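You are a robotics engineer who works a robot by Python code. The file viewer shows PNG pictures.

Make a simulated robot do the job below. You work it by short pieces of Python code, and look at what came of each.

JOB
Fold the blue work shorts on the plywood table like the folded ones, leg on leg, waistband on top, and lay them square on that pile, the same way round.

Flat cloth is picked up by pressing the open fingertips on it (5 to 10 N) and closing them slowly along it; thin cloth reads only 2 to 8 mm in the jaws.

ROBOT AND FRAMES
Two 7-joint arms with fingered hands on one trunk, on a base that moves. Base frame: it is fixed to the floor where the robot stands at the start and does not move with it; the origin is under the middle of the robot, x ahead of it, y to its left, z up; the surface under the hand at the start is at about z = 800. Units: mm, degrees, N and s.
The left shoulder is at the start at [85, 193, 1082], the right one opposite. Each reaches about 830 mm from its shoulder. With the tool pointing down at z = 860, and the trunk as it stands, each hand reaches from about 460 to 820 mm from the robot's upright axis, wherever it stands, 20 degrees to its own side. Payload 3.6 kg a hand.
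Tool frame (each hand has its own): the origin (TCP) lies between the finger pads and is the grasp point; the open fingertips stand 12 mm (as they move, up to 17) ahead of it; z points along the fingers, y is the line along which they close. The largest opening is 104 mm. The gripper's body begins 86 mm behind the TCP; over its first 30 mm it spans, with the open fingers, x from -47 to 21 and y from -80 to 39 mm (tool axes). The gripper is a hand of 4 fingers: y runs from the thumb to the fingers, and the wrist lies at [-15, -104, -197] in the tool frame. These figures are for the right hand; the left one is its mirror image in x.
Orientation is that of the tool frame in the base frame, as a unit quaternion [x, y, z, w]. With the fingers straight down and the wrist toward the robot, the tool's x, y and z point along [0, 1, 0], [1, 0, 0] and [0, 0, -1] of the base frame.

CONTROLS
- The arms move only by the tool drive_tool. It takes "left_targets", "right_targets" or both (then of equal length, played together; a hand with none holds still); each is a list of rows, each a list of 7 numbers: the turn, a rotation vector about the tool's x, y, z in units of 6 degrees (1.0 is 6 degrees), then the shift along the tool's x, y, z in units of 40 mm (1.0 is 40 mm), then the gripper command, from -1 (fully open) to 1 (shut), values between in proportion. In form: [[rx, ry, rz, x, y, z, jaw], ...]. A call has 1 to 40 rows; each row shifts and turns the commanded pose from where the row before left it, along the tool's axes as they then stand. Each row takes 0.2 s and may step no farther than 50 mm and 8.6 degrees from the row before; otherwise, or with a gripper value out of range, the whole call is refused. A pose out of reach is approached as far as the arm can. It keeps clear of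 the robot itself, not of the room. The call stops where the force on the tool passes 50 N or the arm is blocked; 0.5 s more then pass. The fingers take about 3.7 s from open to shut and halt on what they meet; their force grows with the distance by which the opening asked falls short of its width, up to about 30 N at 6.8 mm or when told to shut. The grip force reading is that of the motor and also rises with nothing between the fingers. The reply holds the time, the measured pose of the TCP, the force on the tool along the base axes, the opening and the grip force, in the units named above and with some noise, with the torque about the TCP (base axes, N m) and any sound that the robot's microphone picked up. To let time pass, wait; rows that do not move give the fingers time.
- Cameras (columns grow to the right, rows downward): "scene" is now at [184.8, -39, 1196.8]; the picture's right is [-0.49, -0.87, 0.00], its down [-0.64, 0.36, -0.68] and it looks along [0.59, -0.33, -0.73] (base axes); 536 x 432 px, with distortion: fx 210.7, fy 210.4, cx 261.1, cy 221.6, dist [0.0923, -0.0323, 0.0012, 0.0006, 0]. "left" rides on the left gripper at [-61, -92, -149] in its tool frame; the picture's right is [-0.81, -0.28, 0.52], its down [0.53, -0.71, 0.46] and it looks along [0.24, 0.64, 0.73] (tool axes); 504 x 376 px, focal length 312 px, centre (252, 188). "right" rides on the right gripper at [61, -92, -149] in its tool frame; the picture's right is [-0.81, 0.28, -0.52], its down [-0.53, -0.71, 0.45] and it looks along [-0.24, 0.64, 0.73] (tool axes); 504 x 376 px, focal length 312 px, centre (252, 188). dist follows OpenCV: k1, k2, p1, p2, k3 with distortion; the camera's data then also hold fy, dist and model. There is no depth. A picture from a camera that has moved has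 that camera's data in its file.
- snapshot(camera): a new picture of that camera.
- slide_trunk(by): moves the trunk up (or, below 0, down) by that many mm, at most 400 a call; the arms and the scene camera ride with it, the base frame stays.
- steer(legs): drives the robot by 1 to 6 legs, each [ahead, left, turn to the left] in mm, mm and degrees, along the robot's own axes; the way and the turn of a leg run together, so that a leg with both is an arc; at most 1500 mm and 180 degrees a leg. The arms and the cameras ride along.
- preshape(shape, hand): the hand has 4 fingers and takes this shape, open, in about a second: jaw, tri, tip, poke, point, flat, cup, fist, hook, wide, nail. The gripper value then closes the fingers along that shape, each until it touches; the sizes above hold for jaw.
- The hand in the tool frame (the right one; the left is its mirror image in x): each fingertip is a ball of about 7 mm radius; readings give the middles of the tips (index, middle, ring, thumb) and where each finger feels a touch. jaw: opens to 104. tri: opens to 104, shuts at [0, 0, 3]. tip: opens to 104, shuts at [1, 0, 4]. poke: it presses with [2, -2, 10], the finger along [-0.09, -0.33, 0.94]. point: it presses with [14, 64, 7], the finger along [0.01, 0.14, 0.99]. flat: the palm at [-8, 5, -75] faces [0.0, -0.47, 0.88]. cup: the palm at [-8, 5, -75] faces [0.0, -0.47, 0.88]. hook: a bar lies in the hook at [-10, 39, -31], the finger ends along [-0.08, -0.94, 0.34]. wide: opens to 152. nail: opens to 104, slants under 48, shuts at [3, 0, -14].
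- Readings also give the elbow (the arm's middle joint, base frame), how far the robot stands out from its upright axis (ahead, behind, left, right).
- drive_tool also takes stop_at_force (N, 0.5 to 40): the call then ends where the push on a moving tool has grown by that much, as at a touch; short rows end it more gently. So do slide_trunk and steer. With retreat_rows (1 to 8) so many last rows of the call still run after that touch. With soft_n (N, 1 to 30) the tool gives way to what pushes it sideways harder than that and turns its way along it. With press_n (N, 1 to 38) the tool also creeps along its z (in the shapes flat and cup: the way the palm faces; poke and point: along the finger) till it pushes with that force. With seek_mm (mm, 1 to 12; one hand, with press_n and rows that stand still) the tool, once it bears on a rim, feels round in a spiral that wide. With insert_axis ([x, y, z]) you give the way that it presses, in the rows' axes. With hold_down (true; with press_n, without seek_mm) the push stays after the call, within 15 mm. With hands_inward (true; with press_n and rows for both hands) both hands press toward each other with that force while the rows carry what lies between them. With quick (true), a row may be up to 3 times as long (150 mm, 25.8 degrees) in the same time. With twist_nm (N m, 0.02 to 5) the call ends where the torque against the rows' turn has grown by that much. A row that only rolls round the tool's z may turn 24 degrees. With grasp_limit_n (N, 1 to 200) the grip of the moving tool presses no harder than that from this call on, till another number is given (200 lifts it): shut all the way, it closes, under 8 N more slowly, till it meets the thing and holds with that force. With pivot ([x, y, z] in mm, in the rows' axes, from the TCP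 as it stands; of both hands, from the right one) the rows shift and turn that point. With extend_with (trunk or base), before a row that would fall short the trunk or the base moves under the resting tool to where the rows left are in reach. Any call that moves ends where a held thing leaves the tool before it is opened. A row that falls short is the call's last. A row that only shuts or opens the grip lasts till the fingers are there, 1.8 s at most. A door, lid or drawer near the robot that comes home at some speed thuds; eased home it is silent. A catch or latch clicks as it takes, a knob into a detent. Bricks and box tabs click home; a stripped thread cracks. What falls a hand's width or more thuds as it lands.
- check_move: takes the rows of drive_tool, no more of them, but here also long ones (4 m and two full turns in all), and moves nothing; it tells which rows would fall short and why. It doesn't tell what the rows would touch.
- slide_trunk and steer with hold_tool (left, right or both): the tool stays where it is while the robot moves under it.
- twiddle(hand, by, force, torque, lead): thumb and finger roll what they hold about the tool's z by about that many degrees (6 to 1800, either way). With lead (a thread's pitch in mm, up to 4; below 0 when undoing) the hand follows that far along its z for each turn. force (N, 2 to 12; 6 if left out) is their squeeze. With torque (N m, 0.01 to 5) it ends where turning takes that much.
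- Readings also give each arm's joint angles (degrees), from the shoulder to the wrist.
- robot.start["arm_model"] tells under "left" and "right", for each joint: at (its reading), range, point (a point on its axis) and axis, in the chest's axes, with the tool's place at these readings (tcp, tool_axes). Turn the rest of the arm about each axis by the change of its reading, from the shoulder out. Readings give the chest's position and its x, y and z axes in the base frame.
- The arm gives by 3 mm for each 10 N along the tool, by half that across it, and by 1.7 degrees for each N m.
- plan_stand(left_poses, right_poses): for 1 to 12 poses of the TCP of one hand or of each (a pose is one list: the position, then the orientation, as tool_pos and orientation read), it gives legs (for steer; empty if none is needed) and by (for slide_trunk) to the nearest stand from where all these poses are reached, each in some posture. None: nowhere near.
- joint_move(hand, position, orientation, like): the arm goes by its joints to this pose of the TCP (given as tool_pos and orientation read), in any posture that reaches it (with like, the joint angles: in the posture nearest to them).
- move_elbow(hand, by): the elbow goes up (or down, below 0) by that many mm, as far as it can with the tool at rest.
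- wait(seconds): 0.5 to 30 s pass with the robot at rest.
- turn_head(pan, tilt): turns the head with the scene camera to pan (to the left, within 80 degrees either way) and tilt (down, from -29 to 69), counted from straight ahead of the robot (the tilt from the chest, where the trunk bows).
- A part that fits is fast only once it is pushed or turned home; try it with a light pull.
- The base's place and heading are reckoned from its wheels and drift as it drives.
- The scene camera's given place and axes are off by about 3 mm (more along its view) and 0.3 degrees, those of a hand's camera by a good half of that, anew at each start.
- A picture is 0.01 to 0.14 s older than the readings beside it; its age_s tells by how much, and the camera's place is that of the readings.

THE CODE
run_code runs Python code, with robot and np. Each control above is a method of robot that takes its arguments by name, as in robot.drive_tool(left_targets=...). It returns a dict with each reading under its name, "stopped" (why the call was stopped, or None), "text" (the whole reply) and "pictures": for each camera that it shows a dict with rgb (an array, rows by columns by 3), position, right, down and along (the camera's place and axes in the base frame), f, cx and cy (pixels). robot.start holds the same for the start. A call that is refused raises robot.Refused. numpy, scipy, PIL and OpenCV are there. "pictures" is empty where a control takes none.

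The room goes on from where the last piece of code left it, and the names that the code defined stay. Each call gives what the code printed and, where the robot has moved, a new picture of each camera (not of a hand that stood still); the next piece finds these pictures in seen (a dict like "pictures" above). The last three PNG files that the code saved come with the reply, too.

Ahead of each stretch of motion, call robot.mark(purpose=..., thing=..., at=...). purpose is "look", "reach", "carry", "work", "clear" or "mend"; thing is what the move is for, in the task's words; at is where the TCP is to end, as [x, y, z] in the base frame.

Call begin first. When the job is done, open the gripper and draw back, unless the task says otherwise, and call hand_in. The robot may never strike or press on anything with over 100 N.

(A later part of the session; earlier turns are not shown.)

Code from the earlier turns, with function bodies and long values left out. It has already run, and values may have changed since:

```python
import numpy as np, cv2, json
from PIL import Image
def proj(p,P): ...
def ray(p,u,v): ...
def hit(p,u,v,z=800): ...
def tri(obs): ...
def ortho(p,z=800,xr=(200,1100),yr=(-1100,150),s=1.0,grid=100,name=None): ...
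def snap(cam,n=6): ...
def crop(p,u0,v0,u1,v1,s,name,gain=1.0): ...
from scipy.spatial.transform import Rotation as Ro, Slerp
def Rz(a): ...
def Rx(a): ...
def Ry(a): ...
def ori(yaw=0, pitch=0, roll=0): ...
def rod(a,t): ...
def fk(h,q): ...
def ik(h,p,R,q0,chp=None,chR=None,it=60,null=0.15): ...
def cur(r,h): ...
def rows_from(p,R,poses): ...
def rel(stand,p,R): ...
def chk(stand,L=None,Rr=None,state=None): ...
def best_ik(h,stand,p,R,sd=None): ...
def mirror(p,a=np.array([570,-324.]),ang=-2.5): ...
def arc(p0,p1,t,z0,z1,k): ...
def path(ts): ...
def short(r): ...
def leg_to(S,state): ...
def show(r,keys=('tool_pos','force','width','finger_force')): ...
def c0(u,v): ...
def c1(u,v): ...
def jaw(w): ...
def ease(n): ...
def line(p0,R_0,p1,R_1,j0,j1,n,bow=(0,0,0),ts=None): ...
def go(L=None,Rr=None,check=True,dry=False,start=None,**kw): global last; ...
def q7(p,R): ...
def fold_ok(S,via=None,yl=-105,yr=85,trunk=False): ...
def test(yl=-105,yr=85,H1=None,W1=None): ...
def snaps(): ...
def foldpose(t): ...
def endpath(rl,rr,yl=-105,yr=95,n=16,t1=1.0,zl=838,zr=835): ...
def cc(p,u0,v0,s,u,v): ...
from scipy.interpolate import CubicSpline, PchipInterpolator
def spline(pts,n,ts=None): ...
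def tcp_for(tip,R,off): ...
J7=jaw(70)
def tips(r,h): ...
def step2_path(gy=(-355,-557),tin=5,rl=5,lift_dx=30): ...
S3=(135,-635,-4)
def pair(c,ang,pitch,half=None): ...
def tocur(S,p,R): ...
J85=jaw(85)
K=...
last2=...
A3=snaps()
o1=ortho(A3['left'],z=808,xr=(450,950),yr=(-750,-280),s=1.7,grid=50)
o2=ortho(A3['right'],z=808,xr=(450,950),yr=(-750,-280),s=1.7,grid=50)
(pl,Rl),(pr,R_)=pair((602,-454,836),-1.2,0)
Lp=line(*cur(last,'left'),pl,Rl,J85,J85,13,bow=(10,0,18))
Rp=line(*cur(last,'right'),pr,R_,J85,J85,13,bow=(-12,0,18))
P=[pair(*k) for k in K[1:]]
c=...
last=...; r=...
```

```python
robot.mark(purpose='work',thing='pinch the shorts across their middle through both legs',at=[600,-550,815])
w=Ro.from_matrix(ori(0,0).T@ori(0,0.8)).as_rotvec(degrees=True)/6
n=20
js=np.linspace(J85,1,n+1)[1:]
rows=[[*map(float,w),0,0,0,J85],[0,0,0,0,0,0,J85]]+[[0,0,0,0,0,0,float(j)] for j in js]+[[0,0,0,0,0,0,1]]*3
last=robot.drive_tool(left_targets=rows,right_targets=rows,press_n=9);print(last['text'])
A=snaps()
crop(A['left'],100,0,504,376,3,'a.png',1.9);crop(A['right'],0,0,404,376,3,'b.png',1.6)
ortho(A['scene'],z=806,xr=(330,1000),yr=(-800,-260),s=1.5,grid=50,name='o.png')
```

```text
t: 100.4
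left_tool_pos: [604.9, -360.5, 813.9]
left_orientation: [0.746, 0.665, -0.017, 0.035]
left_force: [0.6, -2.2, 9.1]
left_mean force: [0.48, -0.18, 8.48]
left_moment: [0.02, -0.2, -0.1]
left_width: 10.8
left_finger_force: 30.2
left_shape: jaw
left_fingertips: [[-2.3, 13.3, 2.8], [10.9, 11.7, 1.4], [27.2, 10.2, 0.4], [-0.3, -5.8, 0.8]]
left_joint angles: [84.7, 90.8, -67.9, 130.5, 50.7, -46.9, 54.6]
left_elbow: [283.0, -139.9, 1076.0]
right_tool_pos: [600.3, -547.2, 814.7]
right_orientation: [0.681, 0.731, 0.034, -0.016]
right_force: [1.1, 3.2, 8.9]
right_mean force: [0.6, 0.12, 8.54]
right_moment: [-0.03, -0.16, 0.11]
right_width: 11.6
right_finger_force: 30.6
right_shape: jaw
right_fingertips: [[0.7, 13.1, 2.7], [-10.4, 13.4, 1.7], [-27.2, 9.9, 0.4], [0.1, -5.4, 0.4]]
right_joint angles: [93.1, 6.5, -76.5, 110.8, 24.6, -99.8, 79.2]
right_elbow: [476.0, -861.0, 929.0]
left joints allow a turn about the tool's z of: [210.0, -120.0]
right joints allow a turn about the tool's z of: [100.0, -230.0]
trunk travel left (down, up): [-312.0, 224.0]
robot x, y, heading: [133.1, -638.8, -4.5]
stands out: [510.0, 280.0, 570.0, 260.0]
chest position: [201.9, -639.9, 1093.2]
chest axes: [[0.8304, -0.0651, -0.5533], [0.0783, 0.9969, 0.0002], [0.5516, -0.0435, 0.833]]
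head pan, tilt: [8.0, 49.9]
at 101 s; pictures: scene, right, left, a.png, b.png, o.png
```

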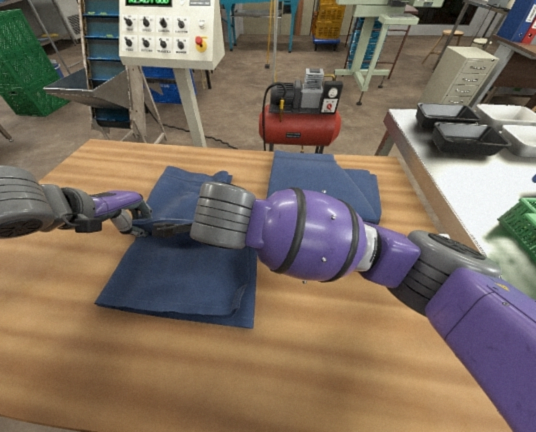

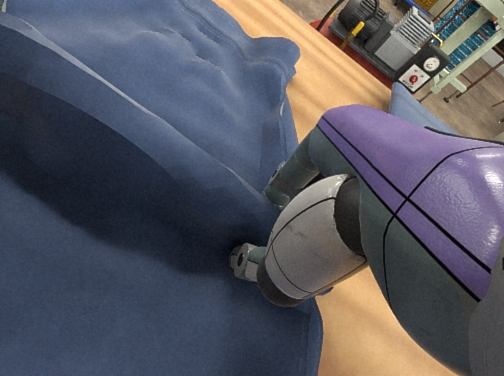

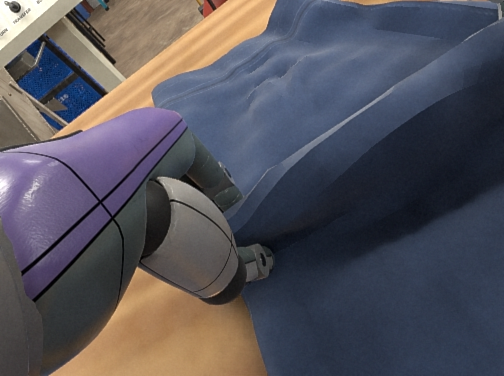

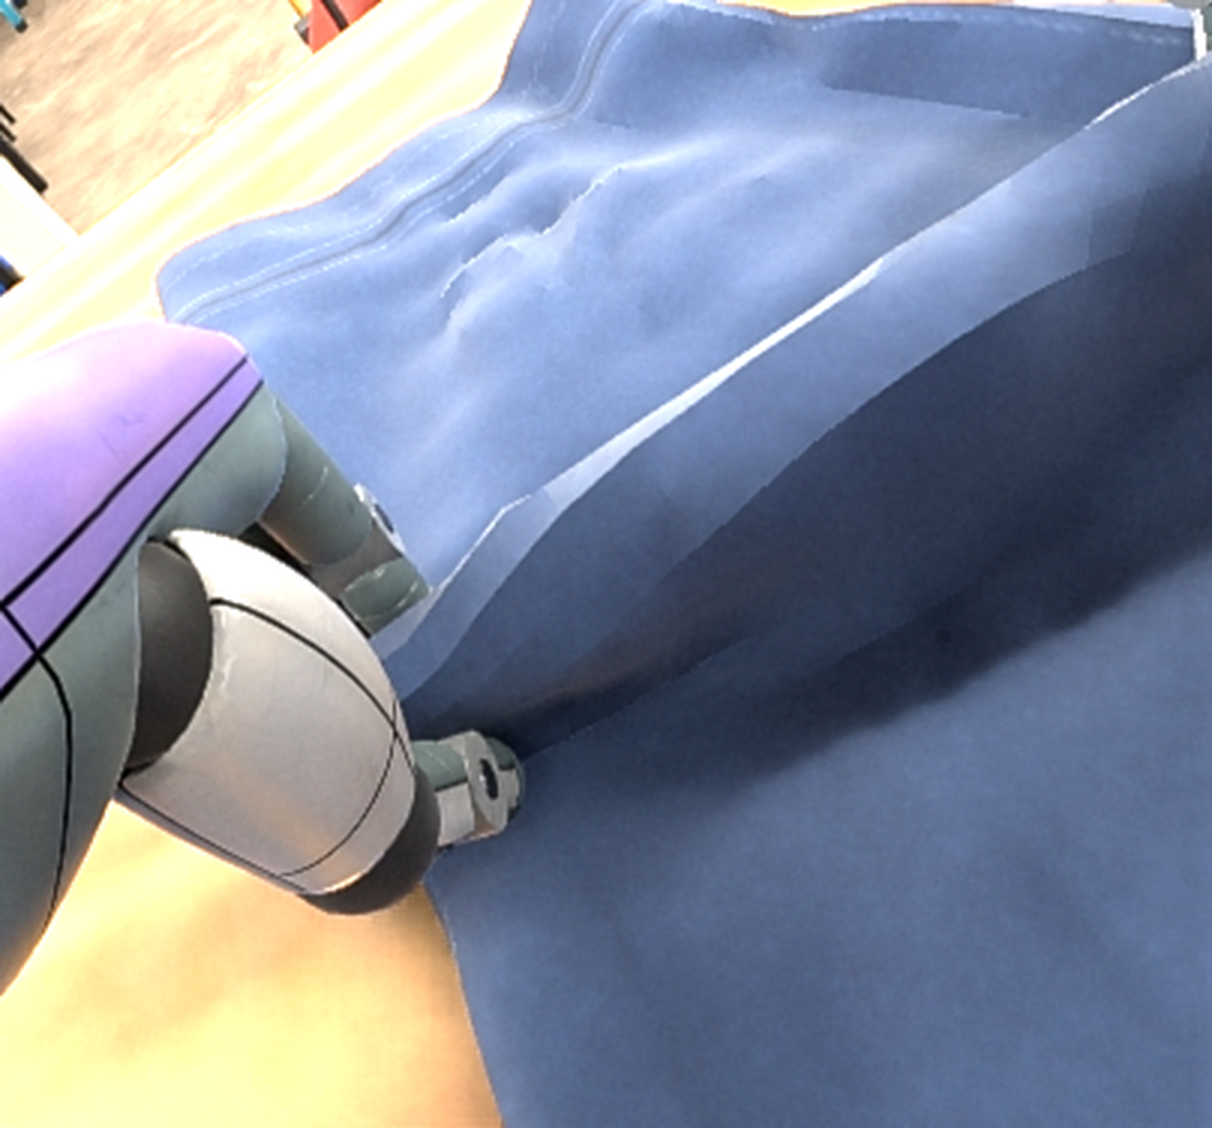

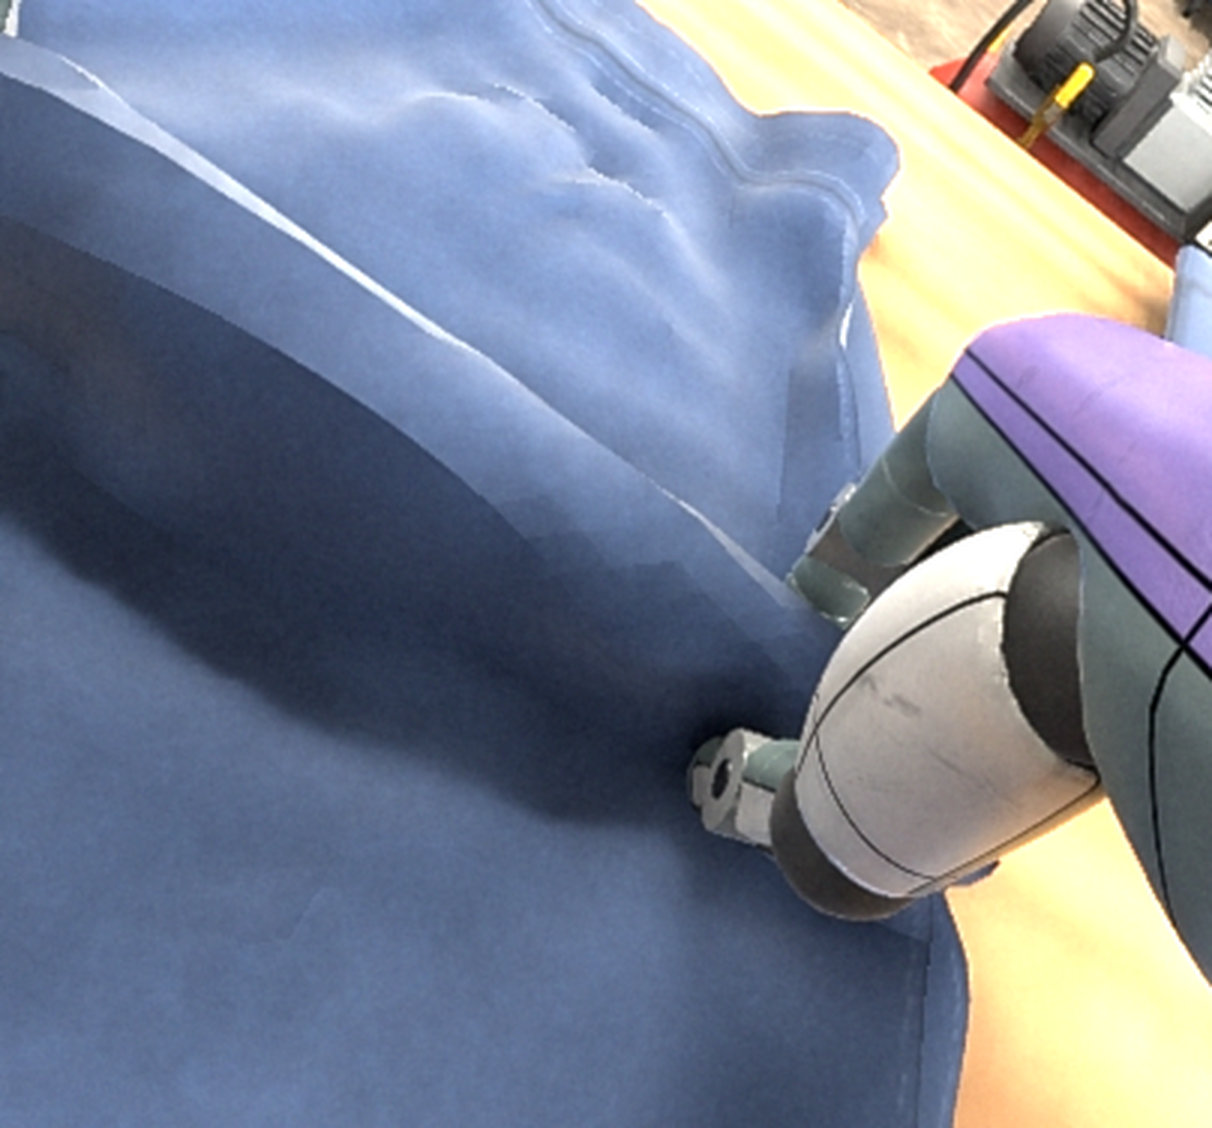

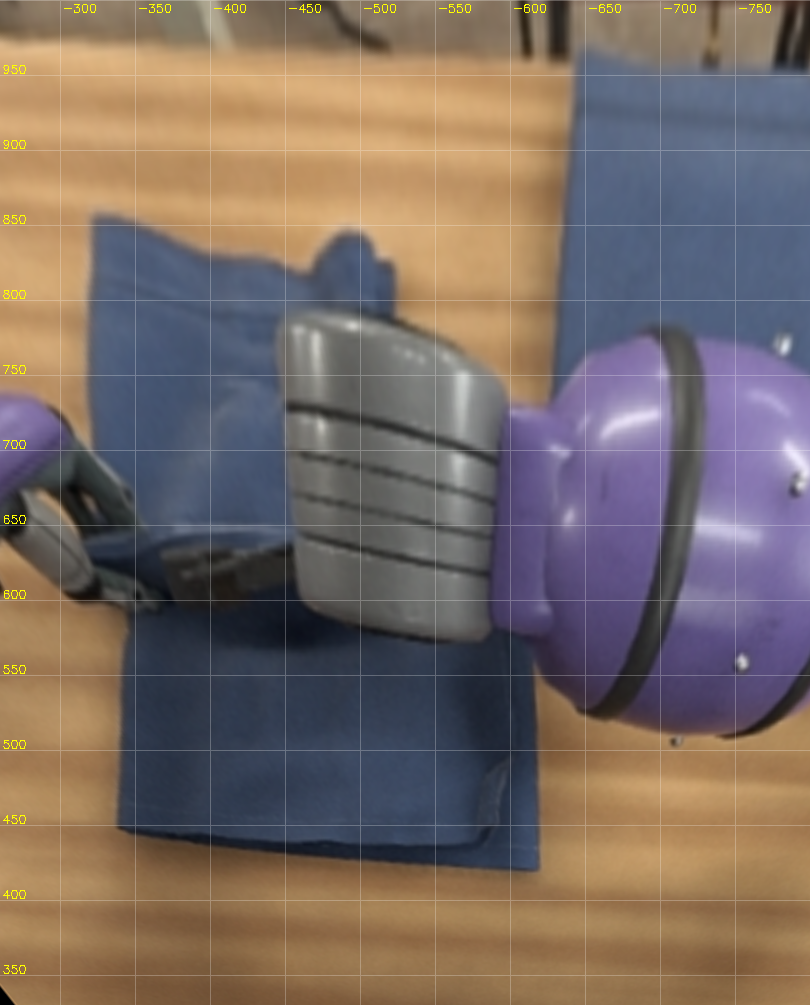

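```python
show(last)
robot.mark(purpose='work',thing='lift the shorts by the ridge so that they fold in half',at=[604,-549,930])
(pl,Rl),(pr,R_)=pair((604,-454,930),-1.2,3,half=96)
r=go(line(*cur(last,'left'),pl,Rl,1,1,14),line(*cur(last,'right'),pr,R_,1,1,14))
A=snaps()
ortho(A['scene'],z=806,xr=(330,1000),yr=(-800,-260),s=1.5,grid=50,name='o.png')
```

```text
t 100.4 stopped None base [133.1, -638.8, -4.5]
  left ('tool_pos', [604.9, -360.5, 813.9]) ('force', [0.6, -2.2, 9.1]) ('width', 10.8) ('finger_force', 30.2)
  right ('tool_pos', [600.3, -547.2, 814.7]) ('force', [1.1, 3.2, 8.9]) ('width', 11.6) ('finger_force', 30.6)
t 104.1 stopped None base [133.1, -638.8, -4.5]
  left ('tool_pos', [605.9, -356.8, 924.8]) ('force', [-0.3, -0.8, -0.7]) ('width', 5.6) ('finger_force', 30.6)
  right ('tool_pos', [602.6, -551.8, 925.0]) ('force', [0.1, 1.0, -0.6]) ('width', 10.6) ('finger_force', 30.1)
at 104 s; pictures: scene, right, left, o.png
```

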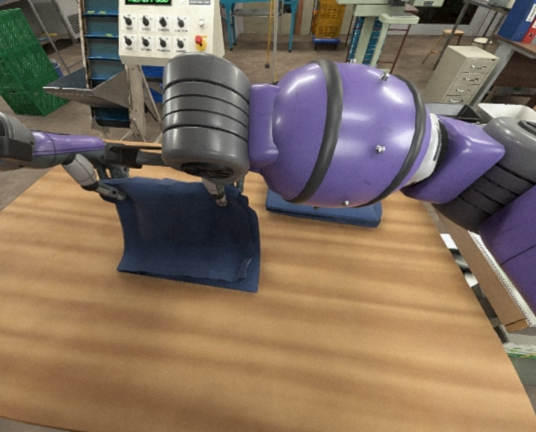

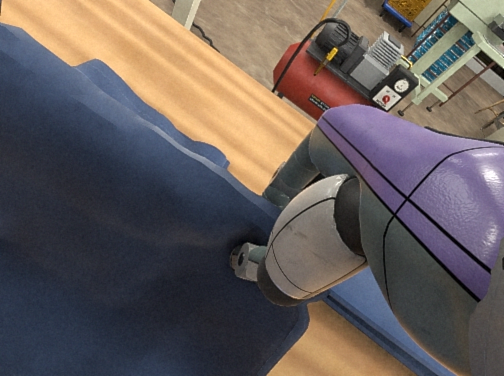

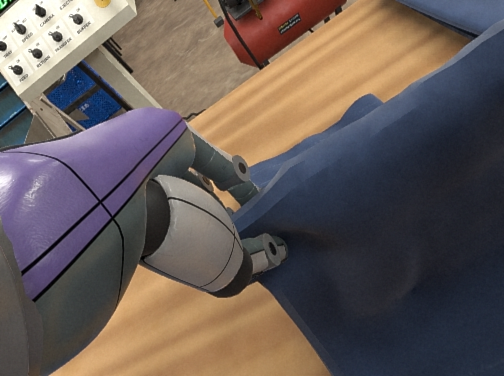

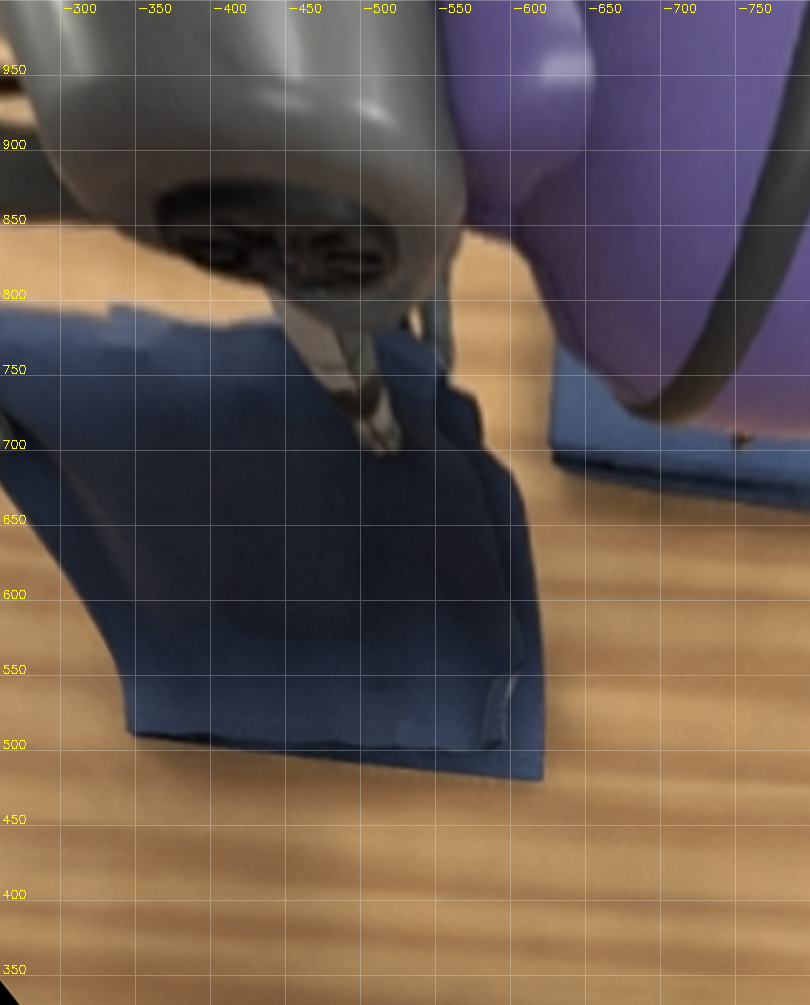

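```python
robot.mark(purpose='carry',thing='folded shorts to the pile',at=[900,-860,1068])
HALF=96
KK=[[604,-454,927,-1.2,3],[608,-455,990,-1.2,7],[622,-462,1045,-1.4,12],[665,-515,1066,-2,16],[780,-655,1070,-3.5,22],[900,-764,1068,-4.7,25]]
t=np.linspace(0,1,41)[1:]
ts=PchipInterpolator([0,0.05,0.36,0.7,0.9,1],[0,0.02,0.27,0.74,0.96,1])(t)
Q=spline(KK,40,ts)
P=[pair(q[:3],q[3],q[4]) for q in Q]
r=go([(*p[0],1) for p in P],[(*p[1],1) for p in P])
if r: print(r['text'])
```

```text
t 112.6 stopped None base [133.1, -638.8, -4.5]
  left ('tool_pos', [907.6, -667.9, 1070.5]) ('force', [-0.4, 0.3, -1.0]) ('width', 5.6) ('finger_force', 30.2)
  right ('tool_pos', [892.3, -859.0, 1069.7]) ('force', [-0.8, 0.2, -1.2]) ('width', 8.1) ('finger_force', 29.8)
t: 112.6
left_tool_pos: [907.6, -667.9, 1070.5]
left_orientation: [0.74, 0.635, 0.115, 0.191]
left_force: [-0.4, 0.3, -1.0]
left_moment: [0.02, 0.03, 0.0]
left_width: 5.6
left_finger_force: 30.2
left_shape: jaw
left_fingertips: [[-11.6, 12.8, 3.3], [10.4, 10.0, 3.2], [27.5, 4.5, -1.7], [-8.5, -4.1, 1.2]]
left_joint angles: [121.6, 13.2, -59.8, 63.8, 35.8, -64.8, 43.6]
left_elbow: [547.0, -427.0, 1086.0]
right_tool_pos: [892.3, -859.0, 1069.7]
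right_orientation: [0.692, 0.687, 0.179, 0.132]
right_force: [-0.8, 0.2, -1.2]
right_moment: [-0.02, -0.09, 0.0]
right_width: 8.1
right_finger_force: 29.8
right_shape: jaw
right_fingertips: [[3.6, 13.6, 3.7], [-11.0, 12.4, 4.2], [-27.6, 8.1, 1.4], [0.8, -5.2, 0.8]]
right_joint angles: [128.3, 33.6, -74.4, 69.7, 55.1, -53.9, 39.2]
right_elbow: [465.0, -1003.0, 1113.0]
left joints allow a turn about the tool's z of: [60.0, -60.0]
right joints allow a turn about the tool's z of: [80.0, -60.0]
trunk travel left (down, up): [-312.0, 224.0]
robot x, y, heading: [133.1, -638.8, -4.5]
stands out: [810.0, 280.0, 320.0, 420.0]
chest position: [202.7, -639.8, 1093.7]
chest axes: [[0.8302, -0.0653, -0.5537], [0.0784, 0.9969, 0.0], [0.5519, -0.0434, 0.8327]]
head pan, tilt: [8.0, 49.9]
at 113 s; pictures: scene, right, left
```

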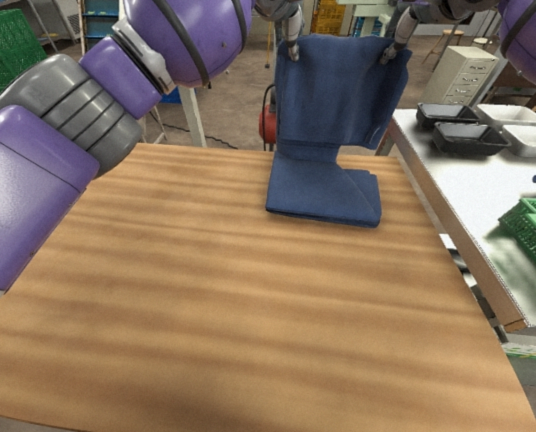

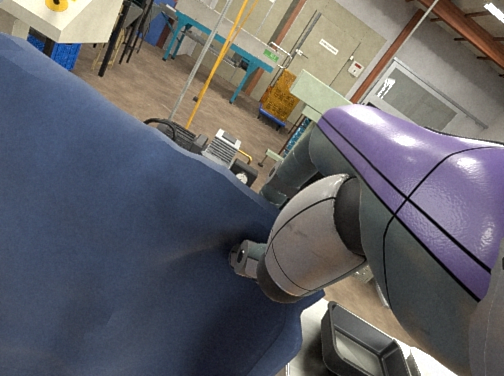

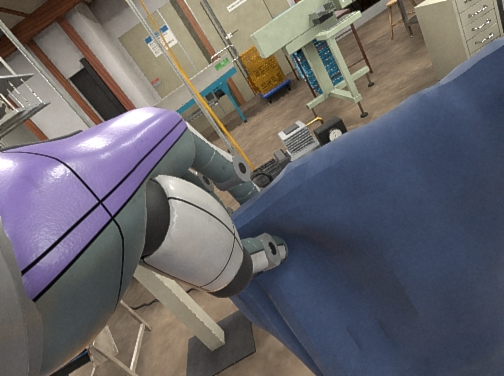

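```python
last=robot.wait(seconds=1.5)
a=snap('scene',3);A4=a
crop(a,250,15,430,240,6,'a.png',2.2)
# view on the upright plane through the hands
def plane(p,c,ang,name,s=2.5):
    ys=np.arange(220,-260,-1/s);zs=np.arange(1140,780,-1/s);Y,Z=np.meshgrid(ys,zs);d=Rz(ang)@[0,1,0]
    P=np.stack([c[0]+Y*d[0],c[1]+Y*d[1],Z],-1);uv=proj(p,P).astype(np.float32)
    o=cv2.remap(np.clip(p['rgb']*2.0,0,255).astype(np.uint8),uv[...,0],uv[...,1],cv2.INTER_CUBIC)
    for z in range(800,1140,50): r=int((1140-z)*s);cv2.line(o,(0,r),(o.shape[1],r),(255,255,255),1);cv2.putText(o,str(z),(2,r-2),0,.5,(255,0,0),1)
    for y in range(-250,220,50): cc_=int((220-y)*s);cv2.line(o,(cc_,0),(cc_,o.shape[0]),(255,255,255),1);cv2.putText(o,str(y),(cc_+2,14),0,.5,(255,0,0),1)
    Image.fromarray(o).save(name)
plane(a,(912,-764),-4.7,'b.png')
ortho(a,z=818,xr=(620,1000),yr=(-1000,-560),s=2.2,grid=50,name='o.png')
print(last['left_mean force'] if 'left_mean force' in last else last['left_force'],last.get('right_mean force',last['right_force']))
```

```text
[-0.41, 0.32, -1.1] [-0.72, 0.18, -1.23]
at 119 s; pictures: scene, a.png, b.png, o.png
```

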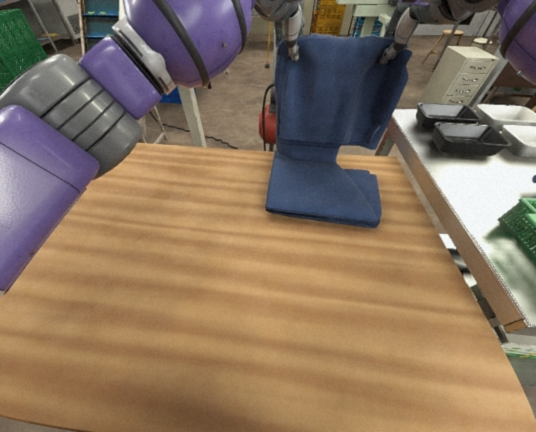

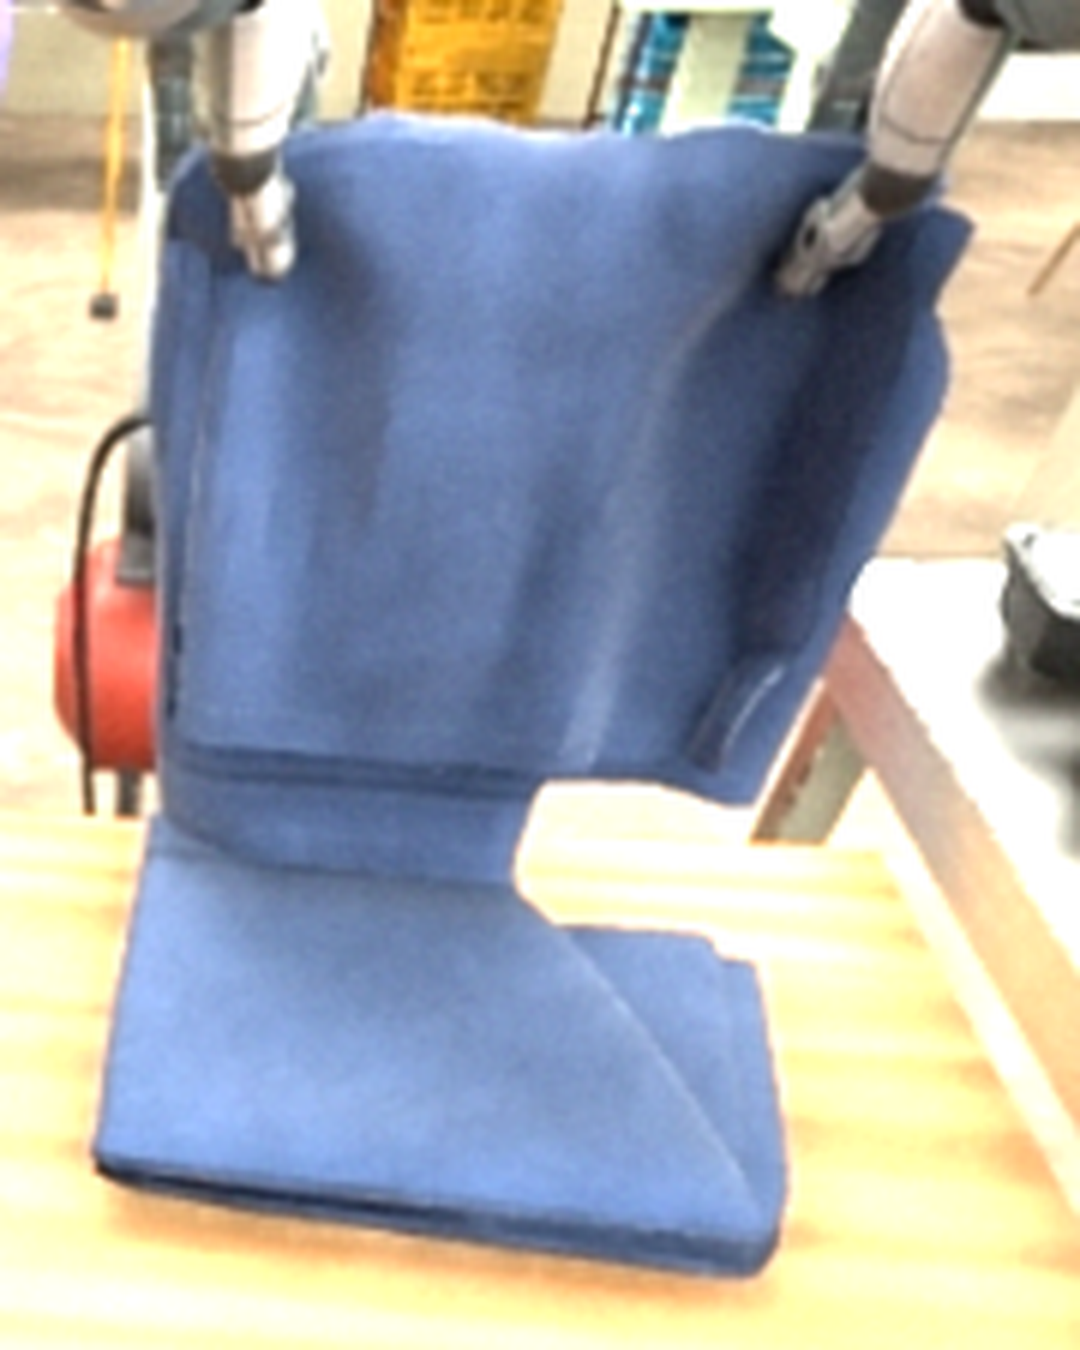

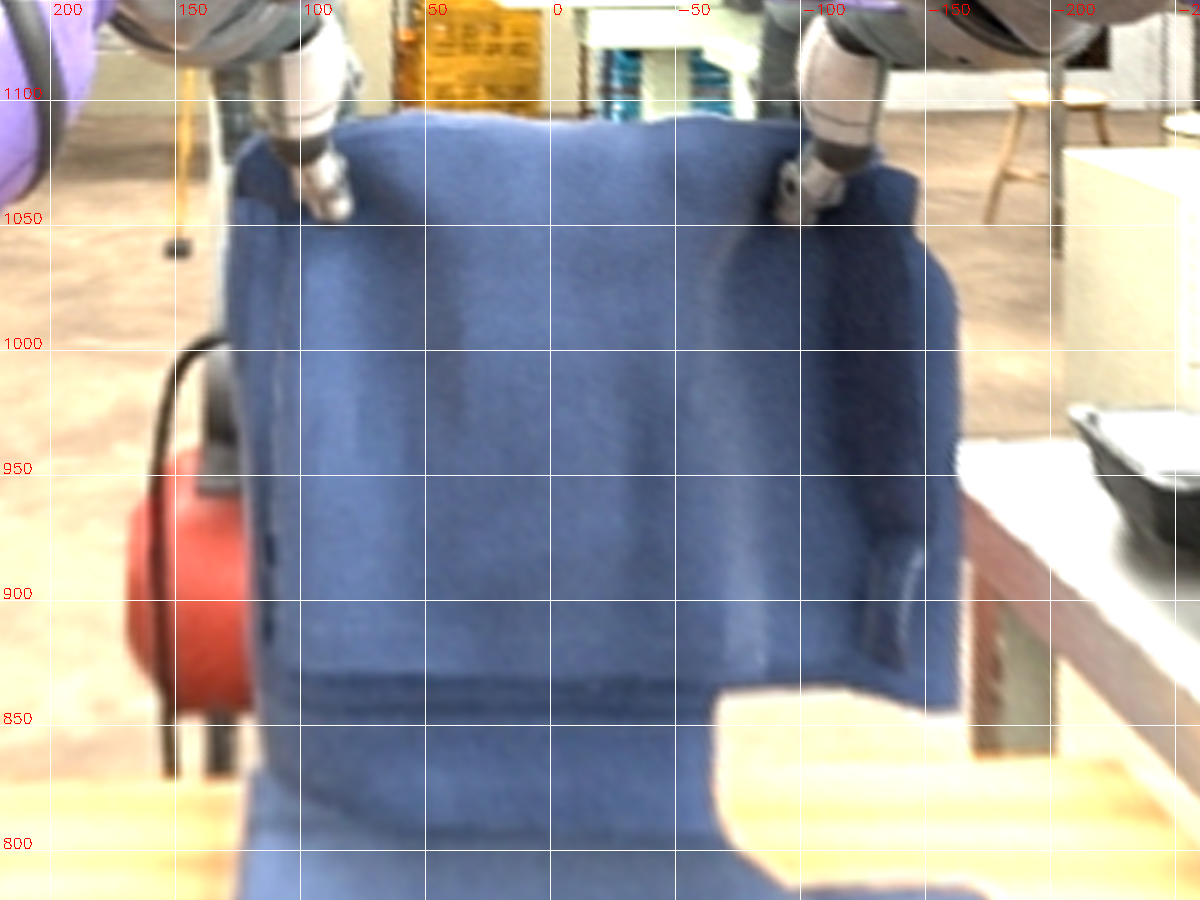

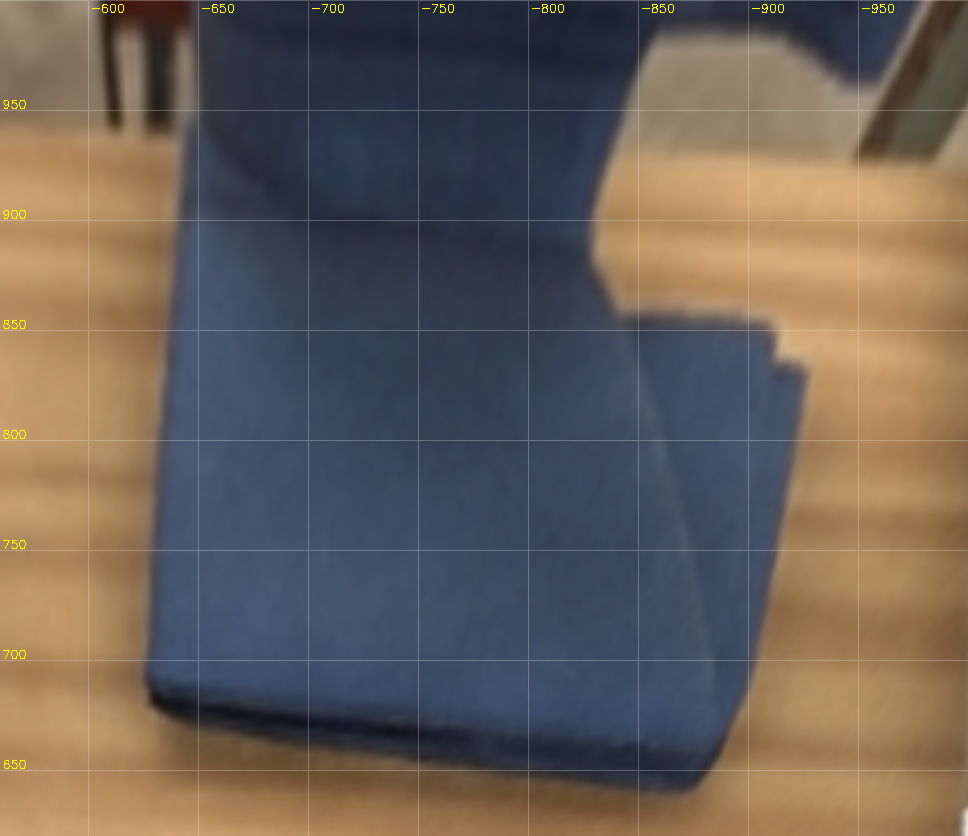

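```python
robot.mark(purpose='carry',thing='folded shorts to the far edge of the pile',at=[928,-853,1084])
Q=spline([[900,-763.5,1070,-4.7,25],[906,-762,1082,-4.7,25],[922,-759,1087,-4.8,26],[936,-757,1084,-4.9,26]],12)
P=[pair(q[:3],q[3],q[4]) for q in Q]
r=go([(*p[0],1) for p in P],[(*p[1],1) for p in P])
last=robot.wait(seconds=1.0)
a=snap('scene',3)
crop(a,250,15,430,240,6,'a.png',2.2);plane(a,(940,-757),-4.7,'b.png')
print(last.get('left_mean force',last['left_force']),last.get('right_mean force',last['right_force']))
```

```text
t 121.9 stopped None base [133.1, -638.9, -4.5]
  left ('tool_pos', [944.3, -661.2, 1083.6]) ('force', [-0.4, 0.0, -1.0]) ('width', 5.6) ('finger_force', 29.9)
  right ('tool_pos', [928.0, -852.7, 1084.1]) ('force', [-0.3, 0.1, -1.7]) ('width', 8.0) ('finger_force', 29.6)
[-0.38, 0.12, -1.0] [-0.32, 0.08, -1.51]
at 123 s; pictures: scene, right, left, a.png, b.png
```

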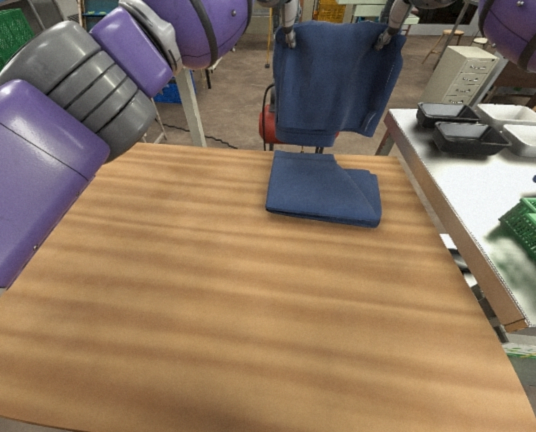

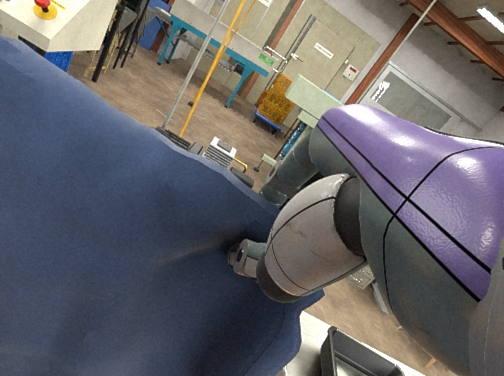

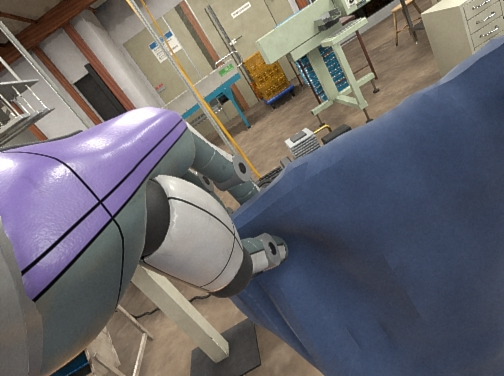

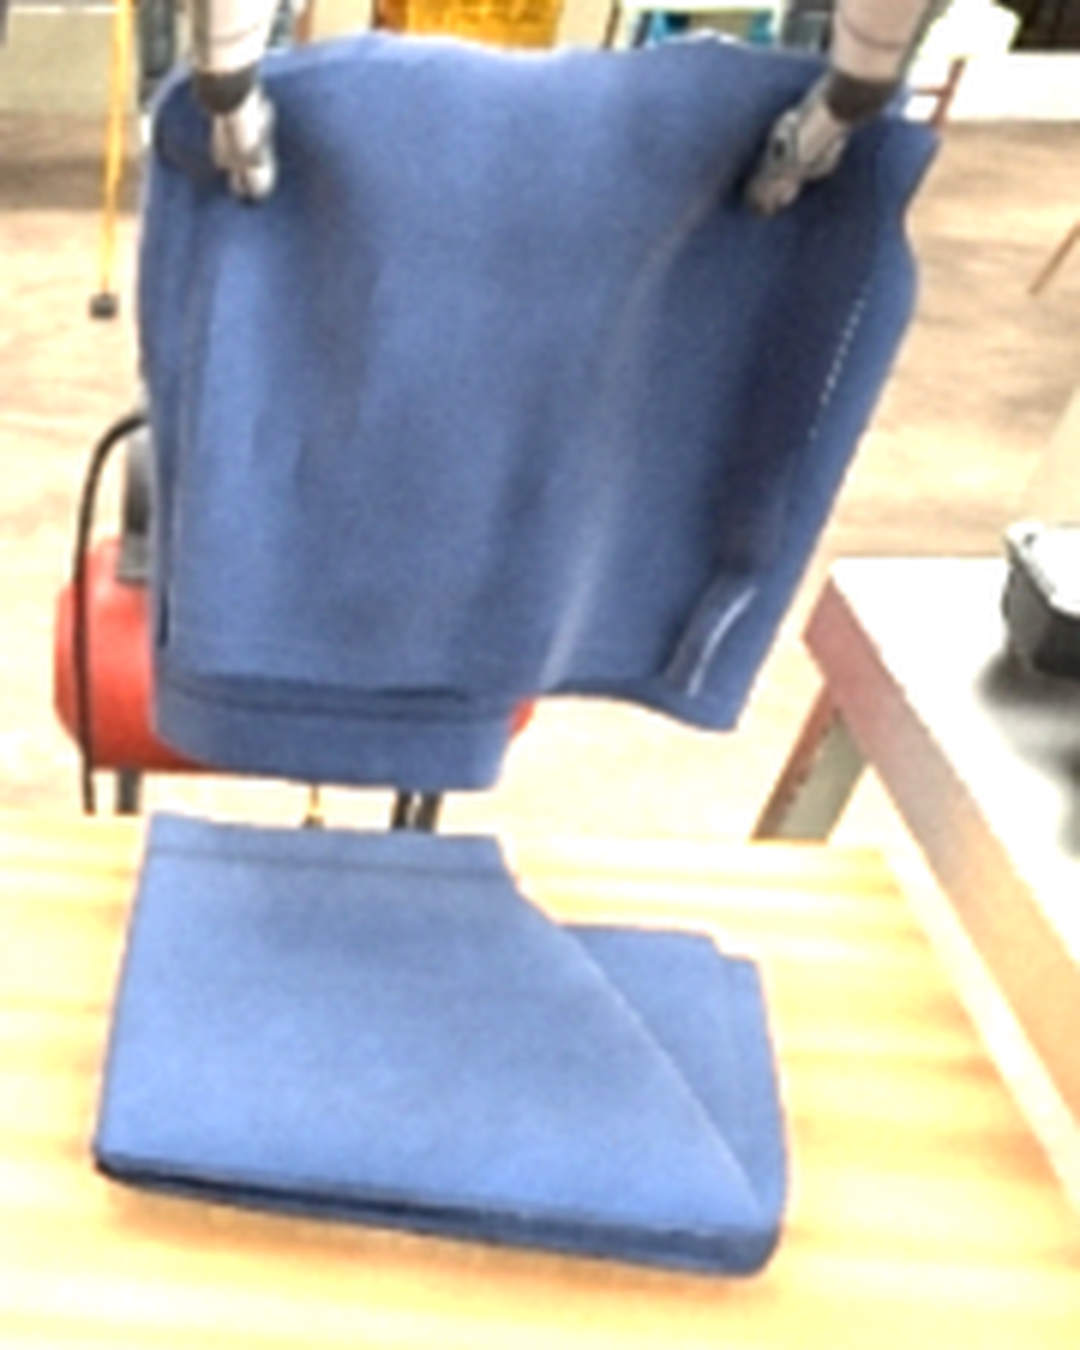

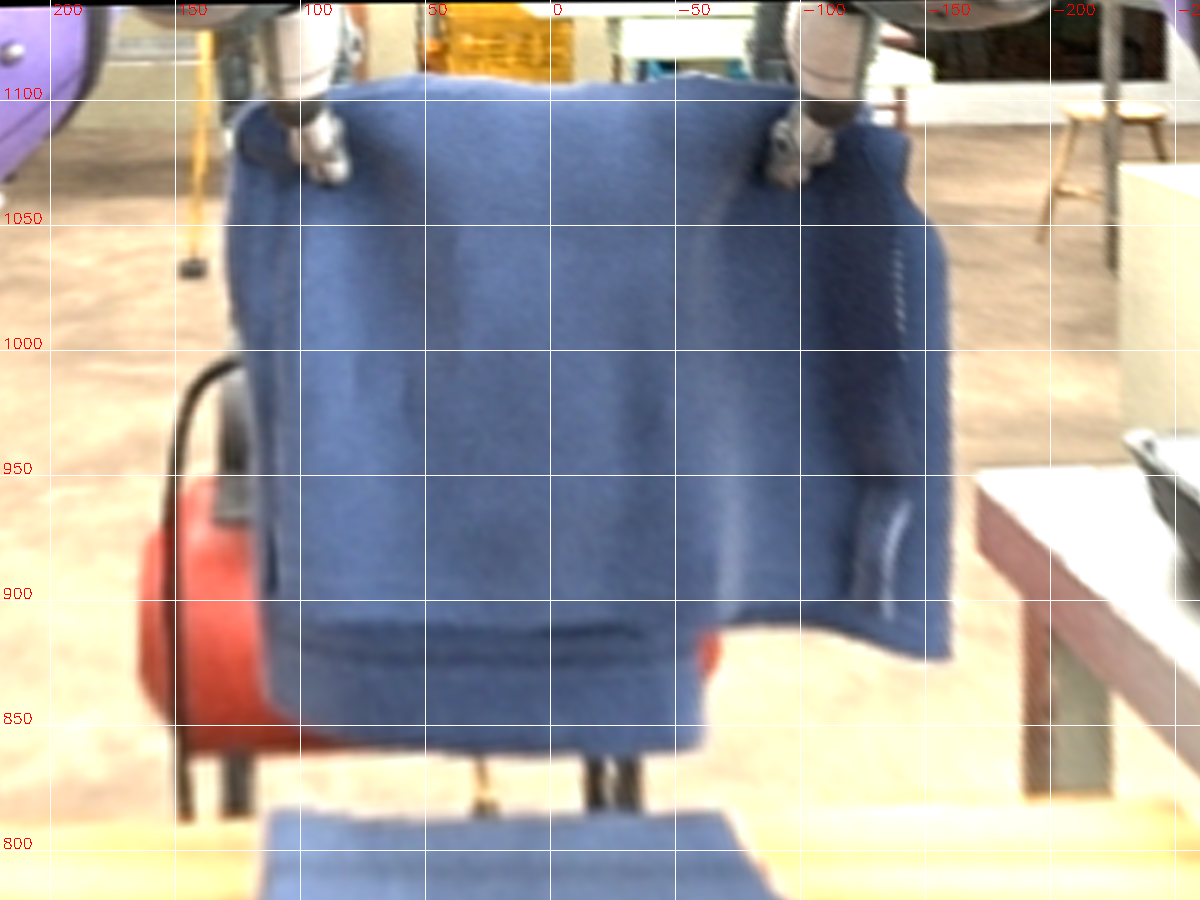

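```python
robot.mark(purpose='carry',thing='lay the folded shorts on the pile, waistband on top',at=[681,-843,840])
Q=spline([[936,-757,1084,-4.9,26],[933,-757,1069,-4.9,26],[921,-756.5,1055,-4.9,26],[899,-756,1036,-4.9,27],[871,-755,1009,-5,28],[830,-753.5,969,-5,31]],19)
P=[pair(q[:3],q[3],q[4]) for q in Q]
r=go([(*p[0],1) for p in P],[(*p[1],1) for p in P])
a=snap('scene',3)
crop(a,240,50,440,240,6,'a.png',2.2)
```

```text
t 127.9 stopped None base [133.1, -638.8, -4.5]
  left ('tool_pos', [838.2, -657.3, 969.4]) ('force', [-0.3, 0.5, -0.5]) ('width', 5.6) ('finger_force', 29.7)
  right ('tool_pos', [821.8, -847.9, 969.1]) ('force', [-0.4, 0.0, -1.1]) ('width', 7.9) ('finger_force', 30.2)
at 128 s; pictures: scene, right, left, a.png
```

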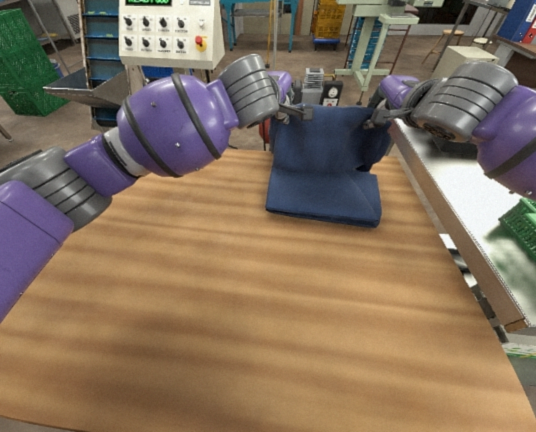

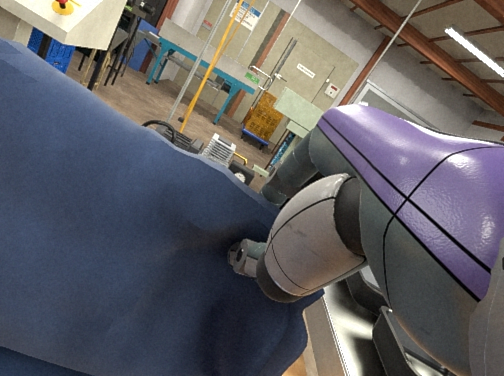

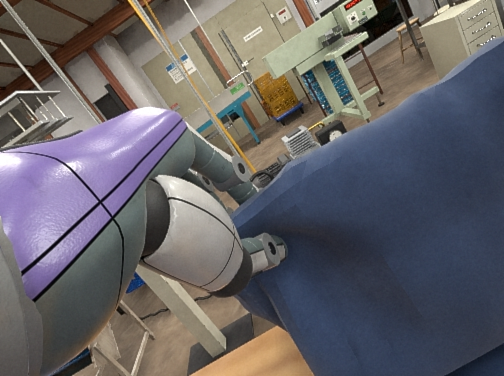

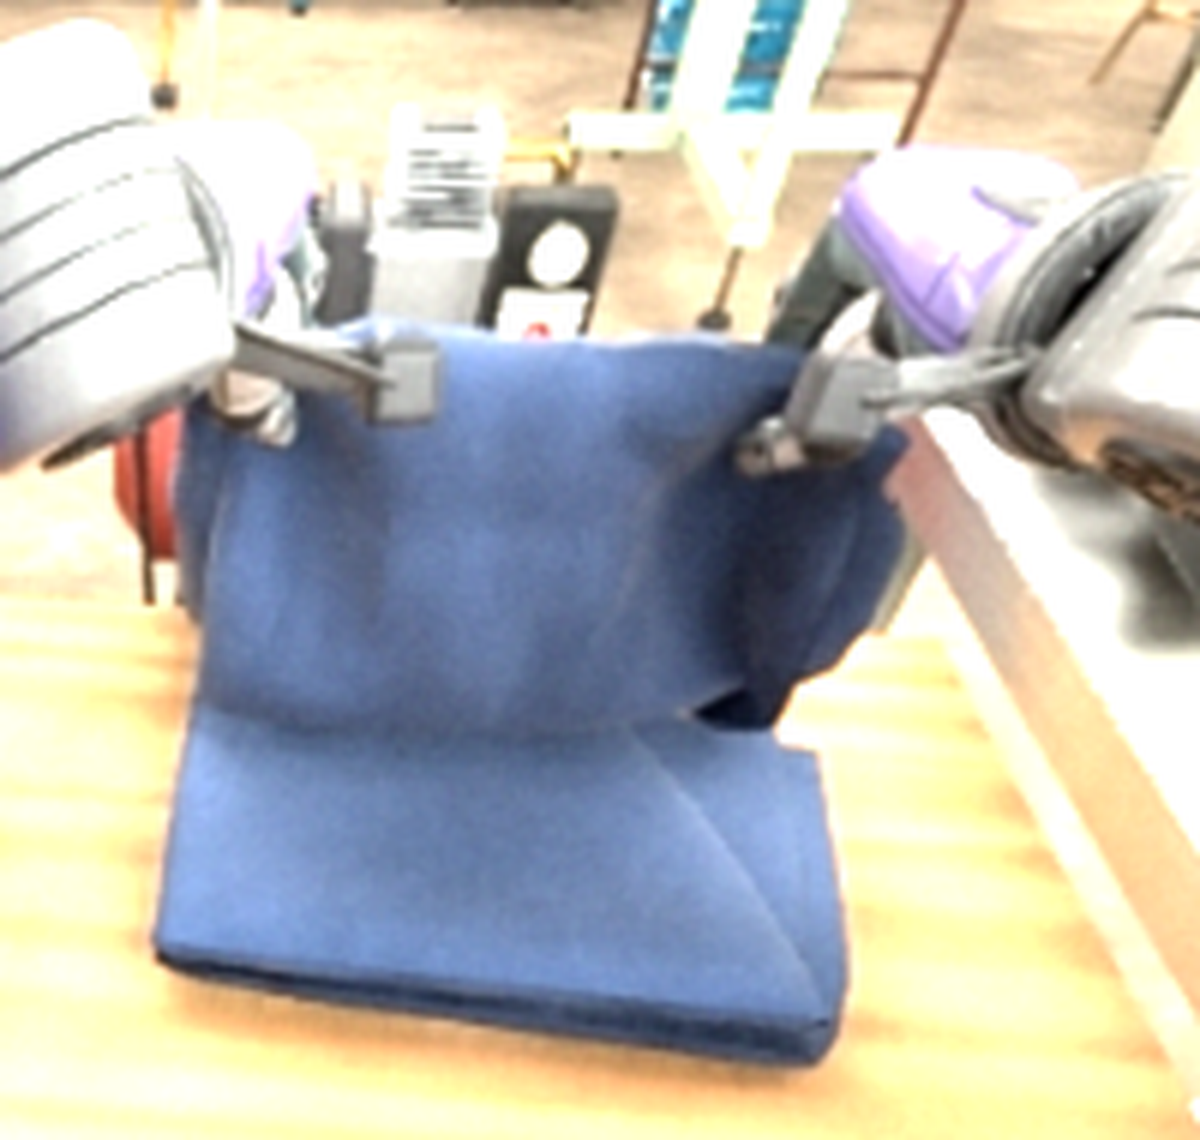

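```python
Q=spline([[830,-752.6,969,-5,31],[785,-751.5,951,-5.1,35],[740,-750,920,-5.2,40],[706,-748.5,878,-5.3,45],[690,-747.5,846,-5.4,48]],20)
P=[pair(q[:3],q[3],q[4]) for q in Q]
r=go([(*p[0],1) for p in P],[(*p[1],1) for p in P])
A=snaps()
crop(A['scene'],220,110,440,270,6,'a.png',2.0)
if r: print(r['left_elbow'],r['right_elbow'],tips(r,'left'),tips(r,'right'))
```

```text
t 132.5 stopped None base [133.1, -638.8, -4.5]
  left ('tool_pos', [699.2, -652.2, 846.9]) ('force', [0.3, -0.5, 0.7]) ('width', 5.5) ('finger_force', 30.3)
  right ('tool_pos', [681.6, -842.4, 846.1]) ('force', [0.5, 0.9, 0.2]) ('width', 5.2) ('finger_force', 30.0)
[443.0, -309.0, 895.0] [319.0, -1100.0, 966.0] [[ 712.1 -656.7  854.4]
 [ 710.1 -643.3  851.5]
 [ 705.7 -626.3  849.2]
 [ 697.  -659.4  845.1]] [[ 695.5 -837.6  854. ]
 [ 692.5 -854.9  851.6]
 [ 686.  -870.7  849.1]
 [ 679.6 -839.1  842.8]]
at 134 s; pictures: scene, right, left, a.png
```

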